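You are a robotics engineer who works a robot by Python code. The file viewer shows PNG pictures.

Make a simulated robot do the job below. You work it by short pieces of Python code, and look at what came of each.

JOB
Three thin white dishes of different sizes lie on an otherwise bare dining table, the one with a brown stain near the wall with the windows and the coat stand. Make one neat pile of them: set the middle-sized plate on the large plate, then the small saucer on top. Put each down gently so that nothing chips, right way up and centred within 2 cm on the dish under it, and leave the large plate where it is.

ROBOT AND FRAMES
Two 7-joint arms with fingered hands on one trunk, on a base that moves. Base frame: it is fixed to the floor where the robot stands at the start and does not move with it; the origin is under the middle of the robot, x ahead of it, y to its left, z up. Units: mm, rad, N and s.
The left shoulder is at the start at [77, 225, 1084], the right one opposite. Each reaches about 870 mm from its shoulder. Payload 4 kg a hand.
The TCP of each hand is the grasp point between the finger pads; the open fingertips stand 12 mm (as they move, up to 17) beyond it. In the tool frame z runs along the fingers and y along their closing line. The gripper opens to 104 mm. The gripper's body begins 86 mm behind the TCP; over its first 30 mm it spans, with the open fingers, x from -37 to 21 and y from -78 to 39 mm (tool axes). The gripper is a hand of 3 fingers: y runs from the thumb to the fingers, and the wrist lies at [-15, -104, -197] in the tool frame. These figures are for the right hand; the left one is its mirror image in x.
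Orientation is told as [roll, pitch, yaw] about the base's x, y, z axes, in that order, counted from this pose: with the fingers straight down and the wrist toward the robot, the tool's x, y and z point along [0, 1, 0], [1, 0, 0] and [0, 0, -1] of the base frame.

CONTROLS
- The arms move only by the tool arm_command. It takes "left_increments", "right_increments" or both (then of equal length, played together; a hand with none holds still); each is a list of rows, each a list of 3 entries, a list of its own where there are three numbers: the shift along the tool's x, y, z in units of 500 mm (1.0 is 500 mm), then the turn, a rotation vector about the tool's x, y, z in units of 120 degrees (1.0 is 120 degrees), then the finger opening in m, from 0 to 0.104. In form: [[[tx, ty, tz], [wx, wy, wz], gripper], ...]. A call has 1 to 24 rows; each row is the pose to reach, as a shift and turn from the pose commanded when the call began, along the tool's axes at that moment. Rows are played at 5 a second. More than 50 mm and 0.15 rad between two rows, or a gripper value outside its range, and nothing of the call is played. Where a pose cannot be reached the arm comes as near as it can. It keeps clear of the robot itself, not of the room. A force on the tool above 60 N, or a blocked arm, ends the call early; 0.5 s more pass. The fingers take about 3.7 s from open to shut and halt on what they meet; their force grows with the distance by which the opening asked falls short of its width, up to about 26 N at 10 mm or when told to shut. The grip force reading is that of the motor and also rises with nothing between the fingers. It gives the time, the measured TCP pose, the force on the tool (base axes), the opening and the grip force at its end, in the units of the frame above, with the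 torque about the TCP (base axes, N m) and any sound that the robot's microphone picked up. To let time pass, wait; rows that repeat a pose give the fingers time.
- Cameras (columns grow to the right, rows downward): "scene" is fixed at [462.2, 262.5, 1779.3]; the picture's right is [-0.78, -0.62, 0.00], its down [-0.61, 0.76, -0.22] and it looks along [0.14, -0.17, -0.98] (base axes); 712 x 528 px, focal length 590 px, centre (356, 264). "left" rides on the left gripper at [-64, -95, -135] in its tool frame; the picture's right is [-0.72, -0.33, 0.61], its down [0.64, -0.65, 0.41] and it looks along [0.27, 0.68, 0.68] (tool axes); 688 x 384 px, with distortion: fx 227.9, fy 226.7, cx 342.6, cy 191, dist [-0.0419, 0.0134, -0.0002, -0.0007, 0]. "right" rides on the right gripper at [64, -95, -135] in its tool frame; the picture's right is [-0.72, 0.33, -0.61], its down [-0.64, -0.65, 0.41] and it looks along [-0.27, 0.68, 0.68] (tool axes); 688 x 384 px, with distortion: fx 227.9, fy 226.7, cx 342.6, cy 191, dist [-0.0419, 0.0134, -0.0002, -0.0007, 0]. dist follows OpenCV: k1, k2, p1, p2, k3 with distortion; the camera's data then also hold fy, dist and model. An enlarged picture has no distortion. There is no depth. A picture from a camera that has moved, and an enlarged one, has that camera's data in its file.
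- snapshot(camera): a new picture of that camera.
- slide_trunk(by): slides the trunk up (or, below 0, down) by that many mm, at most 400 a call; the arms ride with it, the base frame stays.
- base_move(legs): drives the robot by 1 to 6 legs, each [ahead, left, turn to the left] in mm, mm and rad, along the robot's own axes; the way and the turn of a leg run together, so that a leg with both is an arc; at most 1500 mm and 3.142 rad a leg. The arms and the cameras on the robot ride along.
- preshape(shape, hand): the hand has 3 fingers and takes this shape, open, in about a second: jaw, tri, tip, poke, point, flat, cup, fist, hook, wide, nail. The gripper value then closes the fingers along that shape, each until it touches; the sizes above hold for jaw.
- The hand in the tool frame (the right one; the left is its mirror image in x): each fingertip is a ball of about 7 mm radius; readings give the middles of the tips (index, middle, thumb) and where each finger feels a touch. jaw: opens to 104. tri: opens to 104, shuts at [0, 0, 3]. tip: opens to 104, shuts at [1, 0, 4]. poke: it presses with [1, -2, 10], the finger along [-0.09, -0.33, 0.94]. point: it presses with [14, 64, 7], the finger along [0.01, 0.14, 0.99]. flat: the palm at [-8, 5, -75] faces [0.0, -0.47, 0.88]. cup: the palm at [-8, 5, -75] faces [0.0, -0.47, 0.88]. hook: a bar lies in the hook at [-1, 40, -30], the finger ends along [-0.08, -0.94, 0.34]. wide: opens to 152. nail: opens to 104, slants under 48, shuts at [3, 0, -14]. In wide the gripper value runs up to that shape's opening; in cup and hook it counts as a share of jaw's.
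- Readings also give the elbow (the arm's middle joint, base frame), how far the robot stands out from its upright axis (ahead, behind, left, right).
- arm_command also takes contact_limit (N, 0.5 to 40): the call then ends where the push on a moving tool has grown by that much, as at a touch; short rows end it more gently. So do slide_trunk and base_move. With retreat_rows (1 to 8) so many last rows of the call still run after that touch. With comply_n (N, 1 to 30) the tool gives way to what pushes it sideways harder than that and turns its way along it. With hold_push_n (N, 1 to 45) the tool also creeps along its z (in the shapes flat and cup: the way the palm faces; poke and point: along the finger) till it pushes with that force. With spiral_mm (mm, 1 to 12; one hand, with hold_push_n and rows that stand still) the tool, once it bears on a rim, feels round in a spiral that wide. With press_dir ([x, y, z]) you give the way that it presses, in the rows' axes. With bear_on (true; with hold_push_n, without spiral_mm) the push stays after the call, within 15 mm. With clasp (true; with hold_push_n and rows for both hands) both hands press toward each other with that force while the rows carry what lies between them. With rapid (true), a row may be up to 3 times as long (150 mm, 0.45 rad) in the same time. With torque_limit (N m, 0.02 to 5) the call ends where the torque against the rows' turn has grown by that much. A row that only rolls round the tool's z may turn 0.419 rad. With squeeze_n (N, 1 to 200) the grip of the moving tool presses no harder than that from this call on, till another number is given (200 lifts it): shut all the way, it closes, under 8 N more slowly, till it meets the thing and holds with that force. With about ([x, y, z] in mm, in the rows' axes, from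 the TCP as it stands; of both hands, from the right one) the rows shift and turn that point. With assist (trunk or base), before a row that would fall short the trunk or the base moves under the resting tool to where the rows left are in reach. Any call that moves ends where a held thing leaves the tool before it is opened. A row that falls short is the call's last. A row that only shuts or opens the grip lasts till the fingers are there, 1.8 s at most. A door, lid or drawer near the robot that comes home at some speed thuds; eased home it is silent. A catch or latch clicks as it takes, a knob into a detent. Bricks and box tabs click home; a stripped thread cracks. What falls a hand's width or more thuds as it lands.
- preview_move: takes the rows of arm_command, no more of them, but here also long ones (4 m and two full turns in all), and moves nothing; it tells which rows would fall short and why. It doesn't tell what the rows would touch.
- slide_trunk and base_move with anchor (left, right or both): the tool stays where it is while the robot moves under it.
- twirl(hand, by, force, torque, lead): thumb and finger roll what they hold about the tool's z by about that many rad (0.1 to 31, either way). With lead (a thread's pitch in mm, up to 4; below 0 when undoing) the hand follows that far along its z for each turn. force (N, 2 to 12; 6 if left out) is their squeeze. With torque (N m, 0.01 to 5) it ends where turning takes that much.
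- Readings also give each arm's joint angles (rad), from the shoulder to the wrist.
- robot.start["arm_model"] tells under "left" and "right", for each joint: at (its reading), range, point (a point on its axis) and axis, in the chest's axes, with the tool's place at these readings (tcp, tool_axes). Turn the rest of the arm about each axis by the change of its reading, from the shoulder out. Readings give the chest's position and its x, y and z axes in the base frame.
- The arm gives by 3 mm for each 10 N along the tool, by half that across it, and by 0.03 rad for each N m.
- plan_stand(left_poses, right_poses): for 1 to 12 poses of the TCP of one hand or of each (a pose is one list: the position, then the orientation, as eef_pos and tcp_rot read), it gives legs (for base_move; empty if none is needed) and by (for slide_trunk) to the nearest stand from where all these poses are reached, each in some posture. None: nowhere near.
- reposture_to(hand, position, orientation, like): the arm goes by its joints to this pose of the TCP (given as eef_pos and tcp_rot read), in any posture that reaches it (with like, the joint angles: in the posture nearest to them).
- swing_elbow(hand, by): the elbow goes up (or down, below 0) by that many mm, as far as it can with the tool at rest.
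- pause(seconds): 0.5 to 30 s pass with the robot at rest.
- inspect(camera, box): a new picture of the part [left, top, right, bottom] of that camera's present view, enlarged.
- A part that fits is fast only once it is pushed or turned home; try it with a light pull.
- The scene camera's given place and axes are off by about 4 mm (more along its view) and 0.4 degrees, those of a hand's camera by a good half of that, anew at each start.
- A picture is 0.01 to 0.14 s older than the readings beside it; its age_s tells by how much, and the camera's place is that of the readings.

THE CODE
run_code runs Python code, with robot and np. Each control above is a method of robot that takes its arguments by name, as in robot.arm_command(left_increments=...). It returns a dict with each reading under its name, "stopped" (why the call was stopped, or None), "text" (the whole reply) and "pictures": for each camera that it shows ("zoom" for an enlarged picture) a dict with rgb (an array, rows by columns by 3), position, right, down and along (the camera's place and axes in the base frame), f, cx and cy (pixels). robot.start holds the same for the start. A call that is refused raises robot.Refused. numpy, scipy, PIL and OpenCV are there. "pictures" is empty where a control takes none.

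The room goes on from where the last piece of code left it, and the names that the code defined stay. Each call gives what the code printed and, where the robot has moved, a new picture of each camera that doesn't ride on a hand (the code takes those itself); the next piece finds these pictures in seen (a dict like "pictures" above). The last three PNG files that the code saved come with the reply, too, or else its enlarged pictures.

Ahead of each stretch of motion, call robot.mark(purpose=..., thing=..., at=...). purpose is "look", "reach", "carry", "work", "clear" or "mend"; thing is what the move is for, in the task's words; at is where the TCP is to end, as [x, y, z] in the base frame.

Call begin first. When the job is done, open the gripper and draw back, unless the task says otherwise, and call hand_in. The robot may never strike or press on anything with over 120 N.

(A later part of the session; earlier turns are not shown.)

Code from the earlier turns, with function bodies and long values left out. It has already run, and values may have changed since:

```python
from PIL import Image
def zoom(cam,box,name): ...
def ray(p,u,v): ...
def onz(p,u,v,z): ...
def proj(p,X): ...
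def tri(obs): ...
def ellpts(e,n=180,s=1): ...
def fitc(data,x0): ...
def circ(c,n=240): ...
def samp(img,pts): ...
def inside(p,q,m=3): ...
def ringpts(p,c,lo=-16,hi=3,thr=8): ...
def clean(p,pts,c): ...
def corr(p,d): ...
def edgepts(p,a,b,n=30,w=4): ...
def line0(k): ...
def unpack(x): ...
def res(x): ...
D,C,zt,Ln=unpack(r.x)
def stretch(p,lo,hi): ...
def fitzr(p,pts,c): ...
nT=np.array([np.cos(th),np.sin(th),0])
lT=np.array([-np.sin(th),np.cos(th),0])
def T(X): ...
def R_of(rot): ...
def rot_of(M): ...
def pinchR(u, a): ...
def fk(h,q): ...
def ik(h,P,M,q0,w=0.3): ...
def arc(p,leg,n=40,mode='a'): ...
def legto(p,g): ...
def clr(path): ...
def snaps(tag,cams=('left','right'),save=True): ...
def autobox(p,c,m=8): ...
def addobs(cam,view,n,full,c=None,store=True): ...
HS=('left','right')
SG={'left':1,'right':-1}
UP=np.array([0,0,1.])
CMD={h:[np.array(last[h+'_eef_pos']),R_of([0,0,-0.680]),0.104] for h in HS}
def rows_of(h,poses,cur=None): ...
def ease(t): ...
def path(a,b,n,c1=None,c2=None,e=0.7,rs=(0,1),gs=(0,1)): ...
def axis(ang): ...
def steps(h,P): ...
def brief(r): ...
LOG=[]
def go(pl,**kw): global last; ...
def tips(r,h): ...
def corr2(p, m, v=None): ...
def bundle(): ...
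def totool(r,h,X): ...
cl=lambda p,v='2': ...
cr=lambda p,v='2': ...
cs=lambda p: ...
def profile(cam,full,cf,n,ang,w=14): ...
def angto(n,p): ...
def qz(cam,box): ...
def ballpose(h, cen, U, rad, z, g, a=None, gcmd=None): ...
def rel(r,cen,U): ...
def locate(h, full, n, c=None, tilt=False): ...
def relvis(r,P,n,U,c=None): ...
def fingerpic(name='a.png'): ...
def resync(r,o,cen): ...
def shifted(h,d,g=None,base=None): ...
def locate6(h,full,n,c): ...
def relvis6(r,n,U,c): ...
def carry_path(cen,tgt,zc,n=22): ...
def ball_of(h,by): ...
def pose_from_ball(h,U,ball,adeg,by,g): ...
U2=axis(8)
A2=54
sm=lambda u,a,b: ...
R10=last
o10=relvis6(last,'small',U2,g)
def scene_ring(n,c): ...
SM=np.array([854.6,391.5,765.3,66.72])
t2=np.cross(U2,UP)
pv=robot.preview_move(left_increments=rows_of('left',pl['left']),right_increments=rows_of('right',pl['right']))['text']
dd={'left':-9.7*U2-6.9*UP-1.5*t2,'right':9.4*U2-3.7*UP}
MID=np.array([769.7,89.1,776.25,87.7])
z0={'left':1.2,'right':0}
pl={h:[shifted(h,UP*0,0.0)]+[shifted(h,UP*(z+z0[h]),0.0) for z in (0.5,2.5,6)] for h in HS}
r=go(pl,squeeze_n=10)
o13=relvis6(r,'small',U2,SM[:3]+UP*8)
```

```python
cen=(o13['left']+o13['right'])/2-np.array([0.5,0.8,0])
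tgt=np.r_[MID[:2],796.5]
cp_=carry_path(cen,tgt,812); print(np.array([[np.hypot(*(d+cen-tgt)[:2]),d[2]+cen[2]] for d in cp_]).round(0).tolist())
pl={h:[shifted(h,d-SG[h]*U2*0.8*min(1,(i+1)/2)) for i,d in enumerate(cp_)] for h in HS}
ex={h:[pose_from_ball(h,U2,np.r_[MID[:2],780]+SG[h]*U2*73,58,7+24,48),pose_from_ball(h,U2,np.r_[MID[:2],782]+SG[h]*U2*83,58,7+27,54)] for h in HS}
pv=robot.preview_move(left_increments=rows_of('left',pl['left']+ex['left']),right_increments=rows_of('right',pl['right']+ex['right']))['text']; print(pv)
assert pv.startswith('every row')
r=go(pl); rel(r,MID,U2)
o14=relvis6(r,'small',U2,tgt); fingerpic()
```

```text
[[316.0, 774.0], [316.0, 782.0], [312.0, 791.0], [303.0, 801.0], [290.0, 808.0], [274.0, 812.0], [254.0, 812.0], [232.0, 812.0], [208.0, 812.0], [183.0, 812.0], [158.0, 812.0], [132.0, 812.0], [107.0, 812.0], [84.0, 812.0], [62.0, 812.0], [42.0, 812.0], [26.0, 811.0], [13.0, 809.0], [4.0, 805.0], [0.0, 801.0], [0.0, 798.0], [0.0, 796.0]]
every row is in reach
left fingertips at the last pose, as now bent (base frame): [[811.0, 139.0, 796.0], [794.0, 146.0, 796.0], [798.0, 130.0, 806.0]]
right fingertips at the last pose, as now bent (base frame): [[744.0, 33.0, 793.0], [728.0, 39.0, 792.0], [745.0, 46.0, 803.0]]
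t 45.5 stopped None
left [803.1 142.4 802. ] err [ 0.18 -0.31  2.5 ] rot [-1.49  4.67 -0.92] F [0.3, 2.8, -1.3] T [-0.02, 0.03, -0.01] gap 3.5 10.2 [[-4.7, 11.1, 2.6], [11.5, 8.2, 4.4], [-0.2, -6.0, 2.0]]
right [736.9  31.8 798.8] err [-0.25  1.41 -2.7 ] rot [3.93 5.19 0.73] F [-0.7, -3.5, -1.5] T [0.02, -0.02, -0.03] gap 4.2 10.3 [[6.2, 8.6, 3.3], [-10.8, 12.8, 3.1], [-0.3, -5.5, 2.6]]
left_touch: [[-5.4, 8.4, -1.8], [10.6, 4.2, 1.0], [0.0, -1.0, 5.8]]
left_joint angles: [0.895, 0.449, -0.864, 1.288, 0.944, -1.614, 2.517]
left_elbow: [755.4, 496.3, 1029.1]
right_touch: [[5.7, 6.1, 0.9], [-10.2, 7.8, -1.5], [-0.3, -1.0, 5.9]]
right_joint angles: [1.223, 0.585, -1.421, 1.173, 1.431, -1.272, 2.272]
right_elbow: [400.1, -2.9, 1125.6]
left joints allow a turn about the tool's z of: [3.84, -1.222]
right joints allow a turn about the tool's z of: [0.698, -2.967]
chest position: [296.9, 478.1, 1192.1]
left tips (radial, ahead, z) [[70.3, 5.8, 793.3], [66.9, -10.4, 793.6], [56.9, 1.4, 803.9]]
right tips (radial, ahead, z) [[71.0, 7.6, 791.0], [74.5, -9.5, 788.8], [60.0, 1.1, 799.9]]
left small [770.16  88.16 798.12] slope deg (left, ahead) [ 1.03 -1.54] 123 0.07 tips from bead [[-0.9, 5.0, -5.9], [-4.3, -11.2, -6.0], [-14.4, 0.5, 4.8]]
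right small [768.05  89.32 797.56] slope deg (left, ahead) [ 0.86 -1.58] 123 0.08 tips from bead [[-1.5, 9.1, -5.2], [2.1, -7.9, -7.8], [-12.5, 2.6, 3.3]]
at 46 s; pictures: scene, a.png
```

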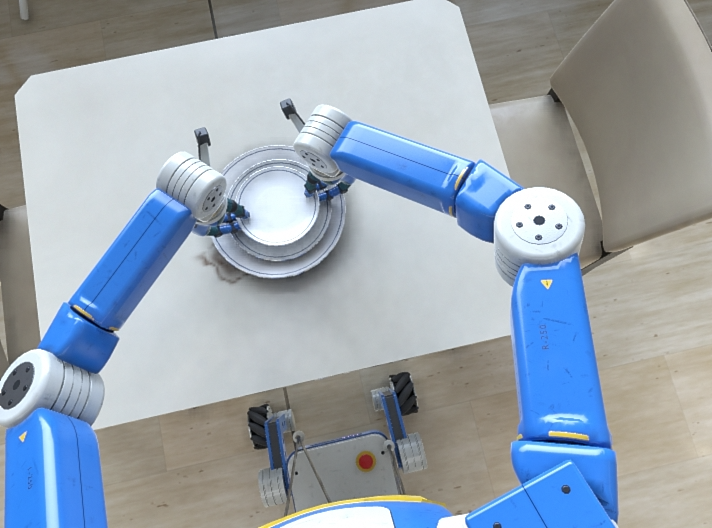

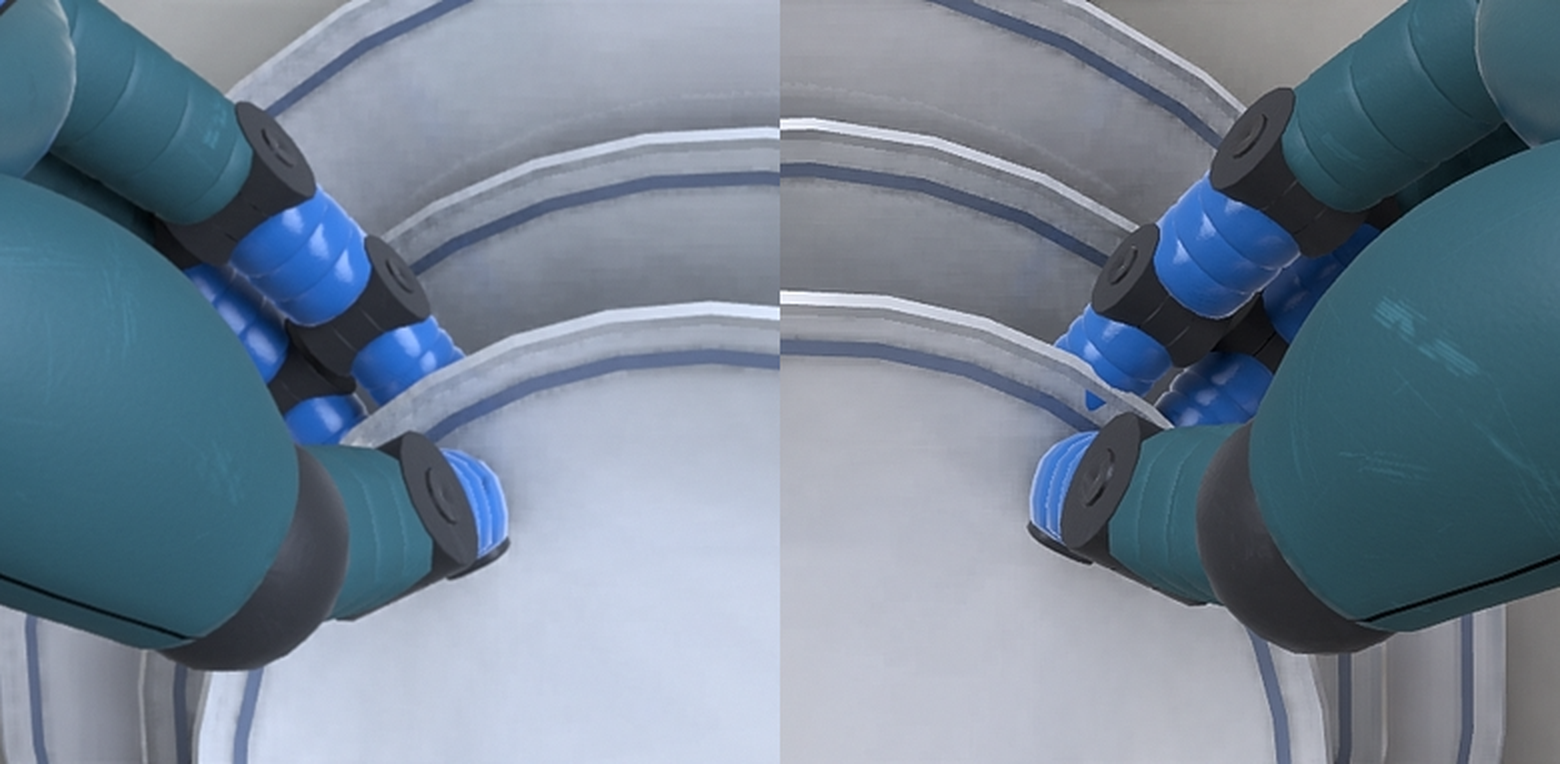

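```python
by0={'left':9.65,'right':10.7}; B3={h:ball_of(h,by0[h]) for h in HS}
DZ={'left':-11.3,'right':-9.0}; DO={'left':2.2,'right':0.6}
gs=[0,0,8,12,16,20,24,28,32,36,40,44]; fz={'left':[.15,.35,.45,.51,.57,.63,.69,.75,.81,.87,.94,1],'right':[.08,.18,.26,.34,.42,.5,.58,.66,.75,.83,.92,1]}
pl={h:[pose_from_ball(h,U2,B3[h]+UP*DZ[h]*fz[h][i]+SG[h]*U2*DO[h]*min(1,(i+1)/5),54+4*max(0,i-1)/10,by0[h] if g==0 else 7+g/2,g) for i,g in enumerate(gs)] for h in HS}
pv=robot.preview_move(left_increments=rows_of('left',pl['left']),right_increments=rows_of('right',pl['right']))['text']
assert pv.startswith('every row'),pv
robot.mark(purpose='carry',thing='small saucer',at=pl['right'][-1][0].round(0).tolist())
r=go(pl); rel(r,MID,U2)
o15=relvis6(r,'small',U2,np.r_[MID[:2],789]); fingerpic()
```

```text
t 48.4 stopped None
left [794.8 129.2 801.7] err [-0.48 -0.81  3.65] rot [ 5.19  1.83 -3.21] F [-1.7, -1.4, 5.4] T [0.16, 0.01, 0.04] gap 45.7 0.0 [[-5.0, 32.4, 4.6], [10.6, 30.8, 4.0], [-0.4, -30.2, 2.2]]
right [743.7  45.5 804. ] err [-1.47  1.77  2.26] rot [ 0.03  2.96 -4.38] F [-0.1, 0.0, 5.6] T [-0.11, 0.17, 0.03] gap 48.4 0.1 [[6.0, 28.7, 4.9], [-10.9, 36.5, 4.1], [-0.3, -29.7, 2.8]]
left_touch: [[-7.0, 29.8, -6.6], [11.8, 49.8, -2.3], -]
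left_joint angles: [0.953, 0.377, -0.901, 1.204, 0.913, -1.66, 2.536]
left_elbow: [745.3, 467.9, 1037.9]
right_touch: [-, [-14.9, 42.5, 6.8], -]
right_joint angles: [1.26, 0.525, -1.445, 1.155, 1.393, -1.325, 2.339]
right_elbow: [420.4, 7.4, 1128.7]
left joints allow a turn about the tool's z of: [3.84, -1.047]
right joints allow a turn about the tool's z of: [0.698, -2.967]
chest position: [295.7, 480.8, 1192.7]
left tips (radial, ahead, z) [[72.4, 5.8, 780.7], [71.4, -9.8, 782.1], [20.5, 1.2, 815.7]]
right tips (radial, ahead, z) [[72.6, 6.0, 784.7], [79.5, -10.9, 781.3], [24.1, 0.0, 817.3]]
left small [770.05  92.85 788.07] slope deg (left, ahead) [ 4.68 -0.21] 129 0.08 tips from bead [[-2.8, 7.5, -13.0], [-3.8, -8.1, -11.5], [-54.7, 2.9, 26.3]]
right small [769.45  93.59 787.02] slope deg (left, ahead) [ 4.61 -0.13] 132 0.08 tips from bead [[4.5, 8.6, 3.8], [11.4, -8.4, 0.9], [-44.0, 2.6, 32.5]]
at 48 s; pictures: scene, a.png
```

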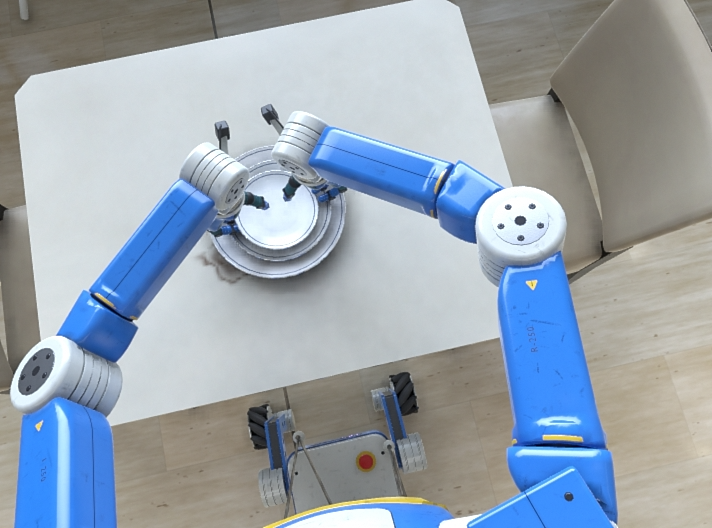

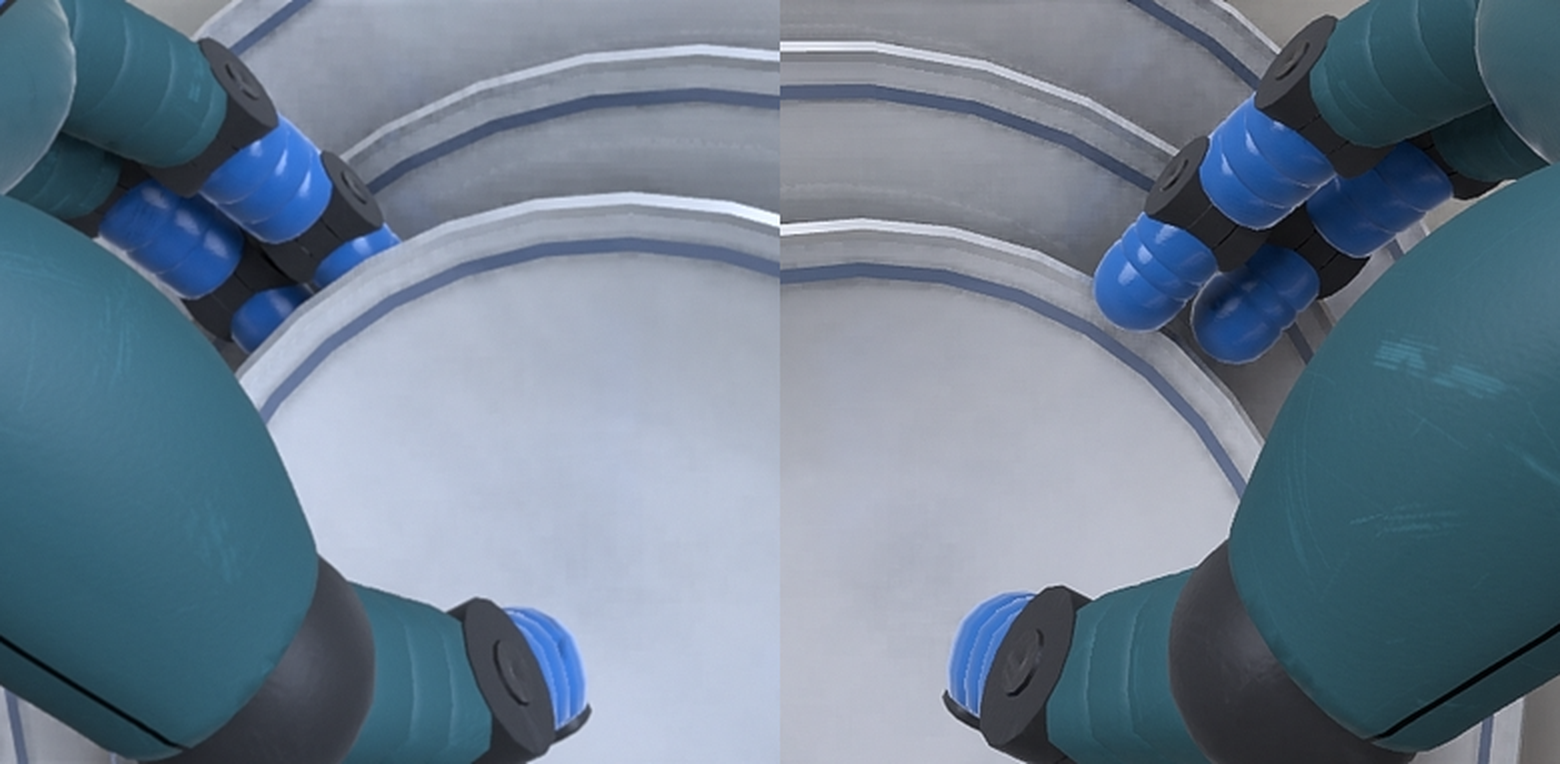

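```python
outs=[.3,1,2.2,3.5,4.8,6,7,7.9,8.7,9.5,10.3,11.2,12.1,13.2]
ups=[1.4,2.7,3.2,3.5,3.7,3.8,3.9,4,4.2,4.4,4.6,4.8,5.0,5.3]
pl={'left':[shifted('left',U2*o_+UP*u_) for o_,u_ in zip(outs,ups)],
    'right':[shifted('right',-U2*min(4,0.6*(i+1))+UP*([1.4,2.7][i] if i<2 else 2.7+0.3*(i-1))) for i in range(len(outs))]}
robot.mark(purpose='carry',thing='small saucer',at=pl['left'][-1][0].round(0).tolist())
r=go(pl); rel(r,MID,U2)
o16=relvis6(r,'small',U2,np.r_[770,93,784]); fingerpic()
```

```text
t 51.6 stopped None
left [803.2 140.3 805.5] err [ 1.12 -1.03  2.15] rot [-0.37  6.16 -4.75] F [-0.1, 0.0, -0.4] T [0.0, -0.01, 0.01] gap 43.3 0.0 [[-5.7, 28.3, 3.6], [11.0, 29.5, 4.3], [-0.4, -30.2, 2.2]]
right [742.8  43.3 806.8] err [-0.31  3.   -1.24] rot [ 5.16 -0.15 -4.38] F [-0.1, -0.2, -0.7] T [-0.01, 0.0, 0.0] gap 45.2 0.1 [[6.0, 28.7, 4.9], [-11.2, 28.8, 3.4], [-0.3, -29.7, 2.8]]
left_joint angles: [0.934, 0.417, -0.887, 1.253, 0.92, -1.67, 2.532]
left_elbow: [753.8, 481.4, 1036.1]
right_joint angles: [1.258, 0.545, -1.438, 1.176, 1.395, -1.326, 2.34]
right_elbow: [415.8, 4.1, 1131.0]
left joints allow a turn about the tool's z of: [4.014, -1.222]
right joints allow a turn about the tool's z of: [0.698, -3.142]
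chest position: [299.3, 480.1, 1192.1]
left tips (radial, ahead, z) [[83.1, 8.0, 787.3], [83.9, -8.7, 786.2], [34.4, 2.7, 819.7]]
right tips (radial, ahead, z) [[74.8, 6.4, 787.3], [75.6, -10.8, 788.6], [26.5, 0.4, 820.3]]
left small [769.91  92.08 783.25] slope deg (left, ahead) [ 0.17 -0.1 ] 133 0.08 tips from bead [[8.7, 9.4, 3.9], [9.4, -7.3, 2.7], [-40.1, 4.0, 36.4]]
right small [768.9   91.8  784.52] slope deg (left, ahead) [-0.14  0.03] 127 0.08 tips from bead [[4.9, 8.5, 2.6], [5.7, -8.7, 3.9], [-43.4, 2.5, 35.7]]
at 52 s; pictures: scene, a.png
```

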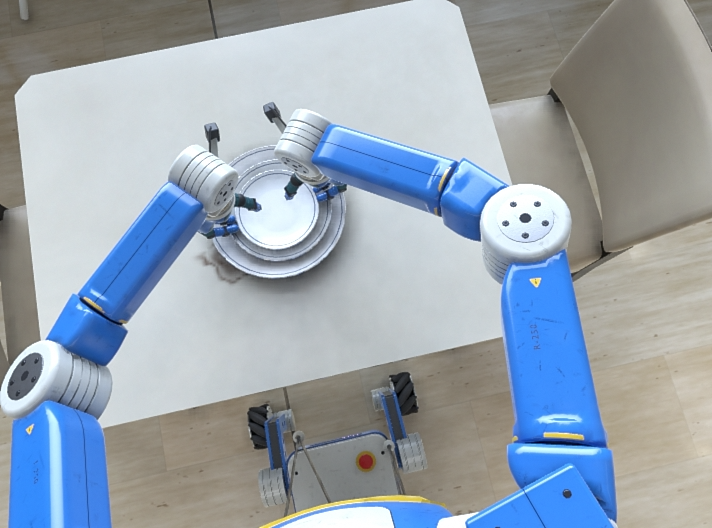

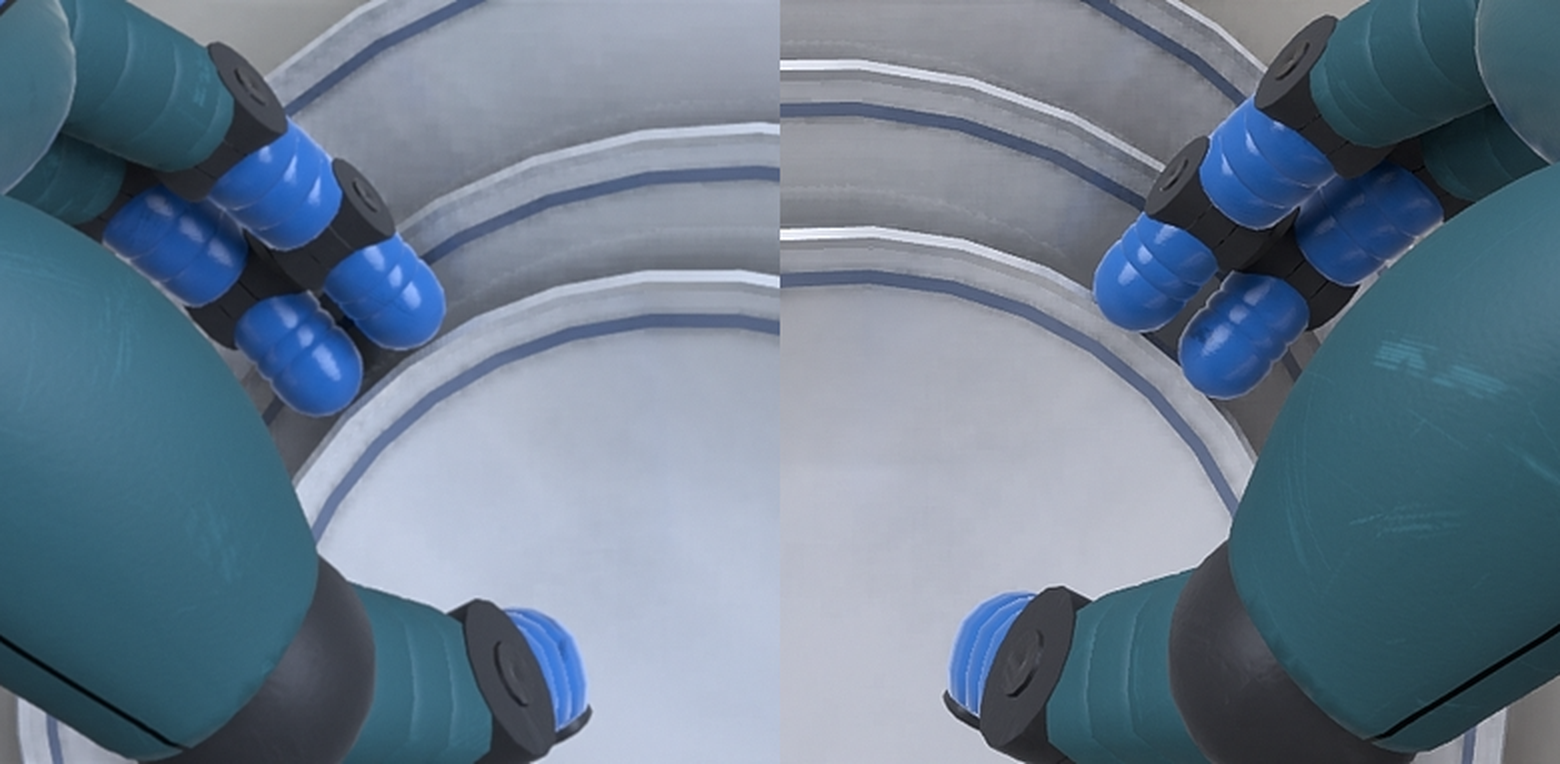

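```python
pl={}
for h in HS:
    p0=CMD[h][0]; e=p0+SG[h]*lT*170-nT*130+UP*160
    pl[h]=path(CMD[h],[e,pinchR(SG[h]*axis(-SG[h]*10),np.radians(62)),0.104],14,p0+UP*60+SG[h]*U2*30,p0+(e-p0)*np.array([.6,.6,.85]),e=0.85,gs=(0.15,1))
pv=robot.preview_move(left_increments=rows_of('left',pl['left']),right_increments=rows_of('right',pl['right']))['text']
assert pv.startswith('every row'),pv
robot.mark(purpose='clear',thing='small saucer',at=pl['right'][-1][0].round(0).tolist())
r=go(pl)
fin={n:scene_ring(n,c) for n,c in (('big',C['big']),('mid',MID),('small',np.array([769.5,92,783.9])))}
print(fin)
print('big moved',np.linalg.norm(fin['big'][0][:2]-C['big'][:2]),'mid-big',np.linalg.norm(fin['mid'][0][:2]-fin['big'][0][:2]),'small-mid',np.linalg.norm(fin['small'][0][:2]-fin['mid'][0][:2]))
print([l for q in LOG for l in q['text'].split('\n') if any(w in l.lower() for w in ('sound','heard','thud','click','crack','micro'))])
Image.fromarray(qz('scene',[190,130,360,295])['rgb']).save('a.png'); PF=snaps('f')
```

```text
t 55.0 stopped None
left [807.9 354.2 965.6] err [-0.18 -1.05  2.25] rot [-4.13  6.09 -0.88] F [0.0, 0.1, 0.0] T [-0.03, -0.03, -0.04] gap 104.0 0.0 [[-6.0, 58.0, 2.3], [11.0, 60.2, 3.5], [0.4, -59.0, 2.4]]
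right [534.3  -7.2 967.3] err [-0.78  2.77 -0.74] rot [ 0.71 -1.41 -6.35] F [-0.2, -0.3, 0.2] T [-0.03, 0.0, 0.0] gap 103.8 0.1 [[6.0, 59.3, 2.4], [-11.2, 58.9, 3.2], [0.3, -59.1, 2.0]]
left_joint angles: [0.96, 1.23, -0.883, 2.082, 1.4, -1.744, 2.407]
left_elbow: [810.4, 692.0, 1171.3]
right_joint angles: [1.328, 1.325, -1.339, 2.039, 1.524, -1.511, 2.403]
right_elbow: [207.9, -63.4, 1243.8]
left joints allow a turn about the tool's z of: [1.571, -0.873]
right joints allow a turn about the tool's z of: [1.571, -1.571]
chest position: [297.3, 480.1, 1191.8]
{'big': (array([773.23,  91.93, 117.53]), 180), 'mid': (array([769.49,  89.09,  87.66]), 180), 'small': (array([769.05,  91.9 ,  66.82]), 180)}
big moved 0.0879376841540729 mid-big 4.692669109844475 small-mid 2.842482731634889
[]
at 55 s; pictures: scene, a.png, left_f.png, right_f.png
```

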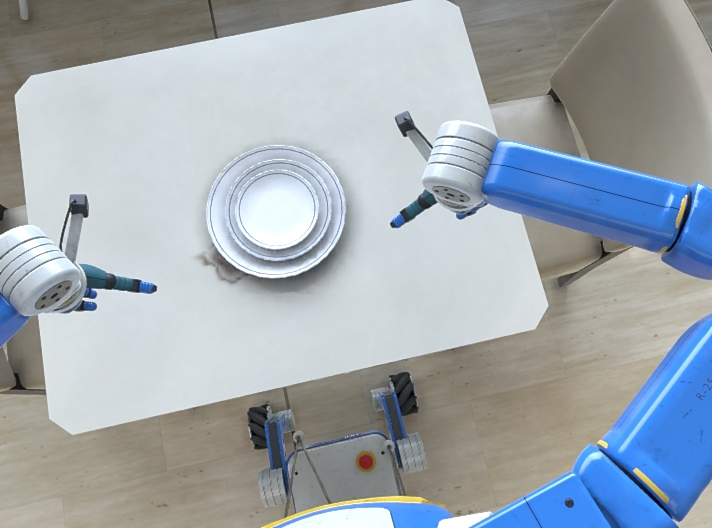

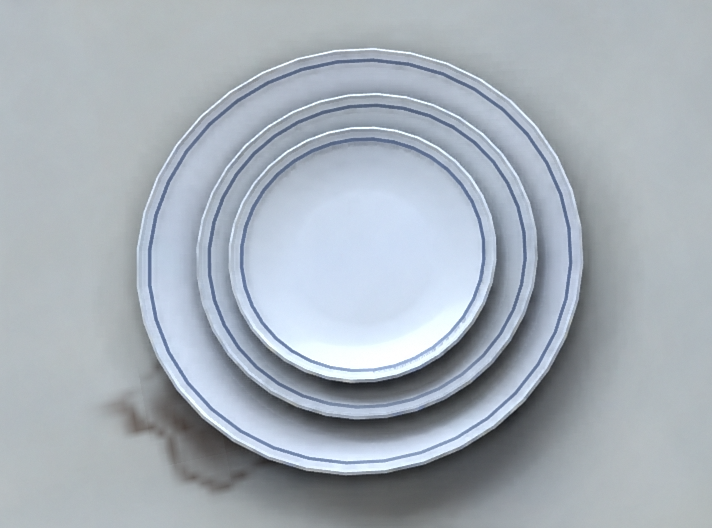

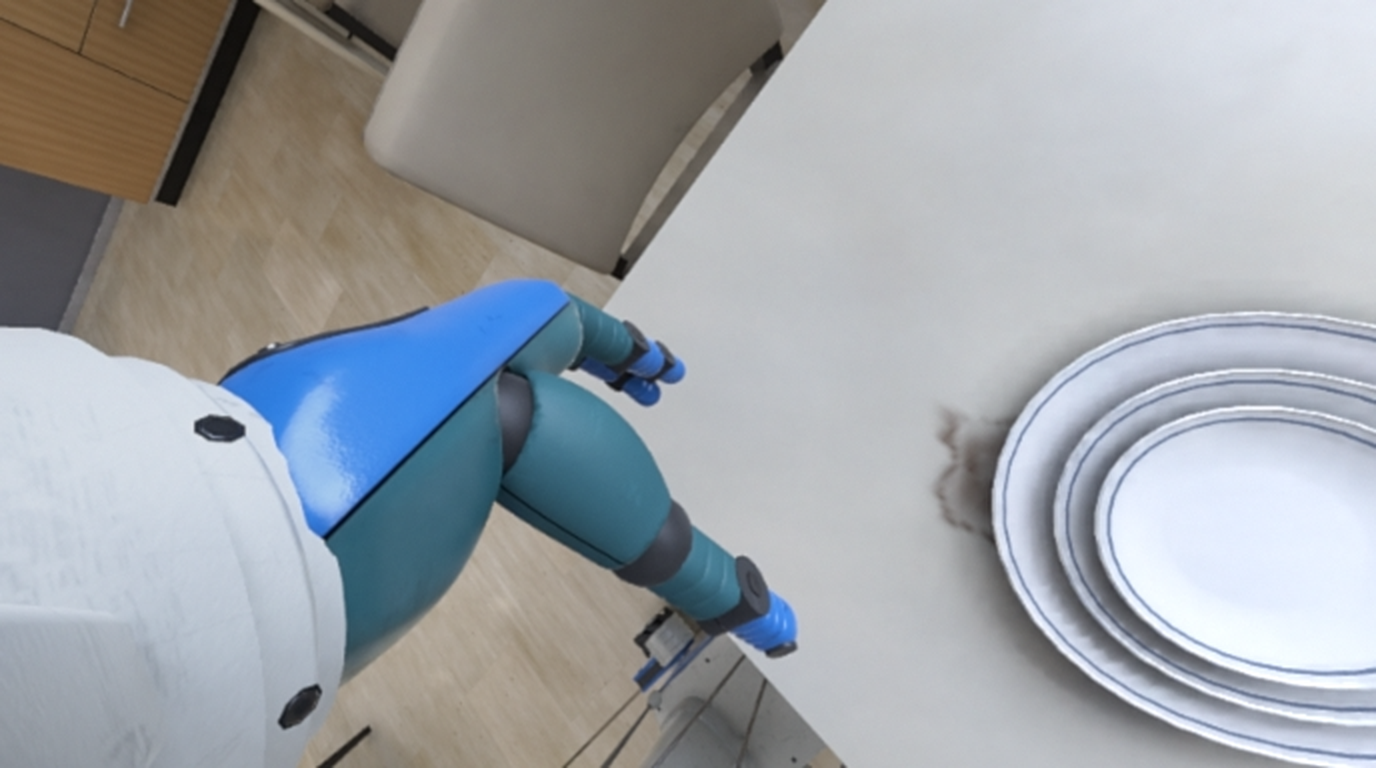

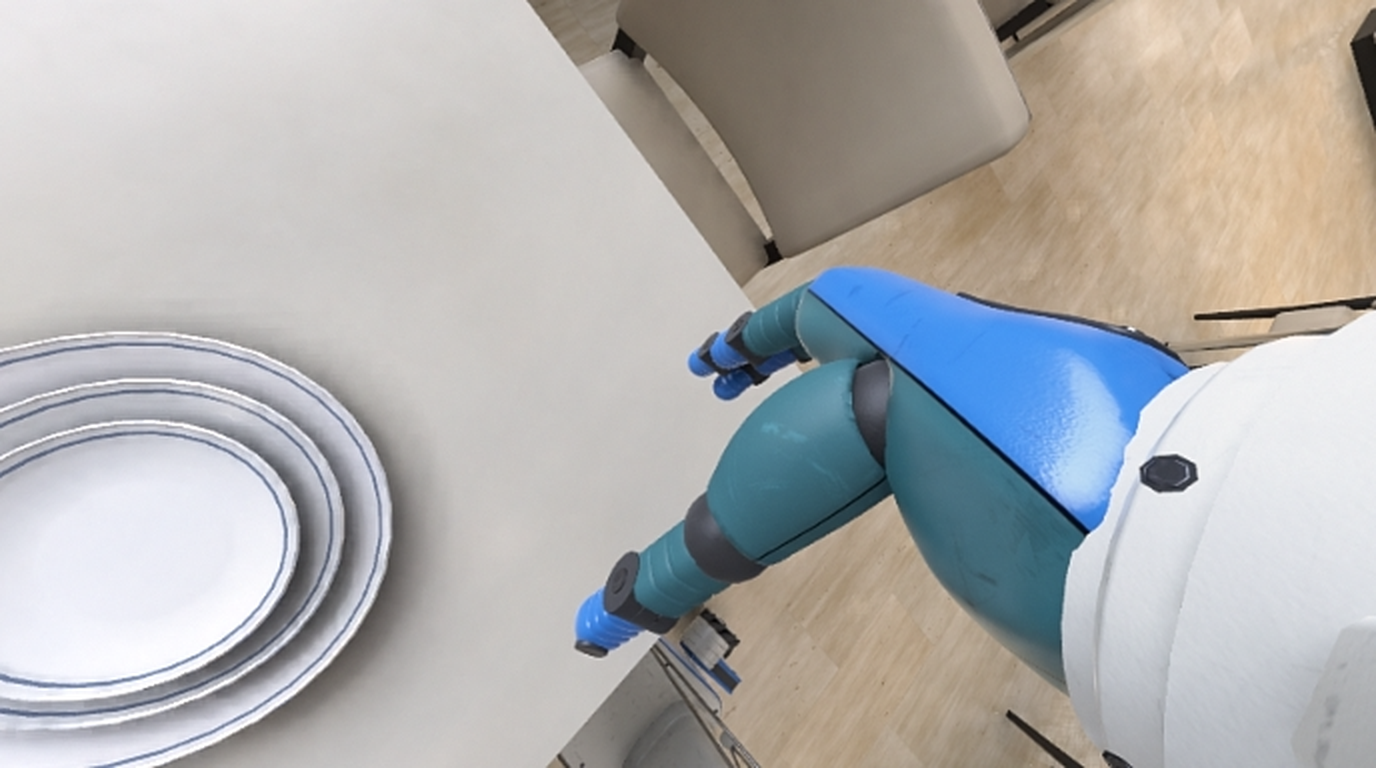

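Request:
hand_in()

```text
Handed in.
```

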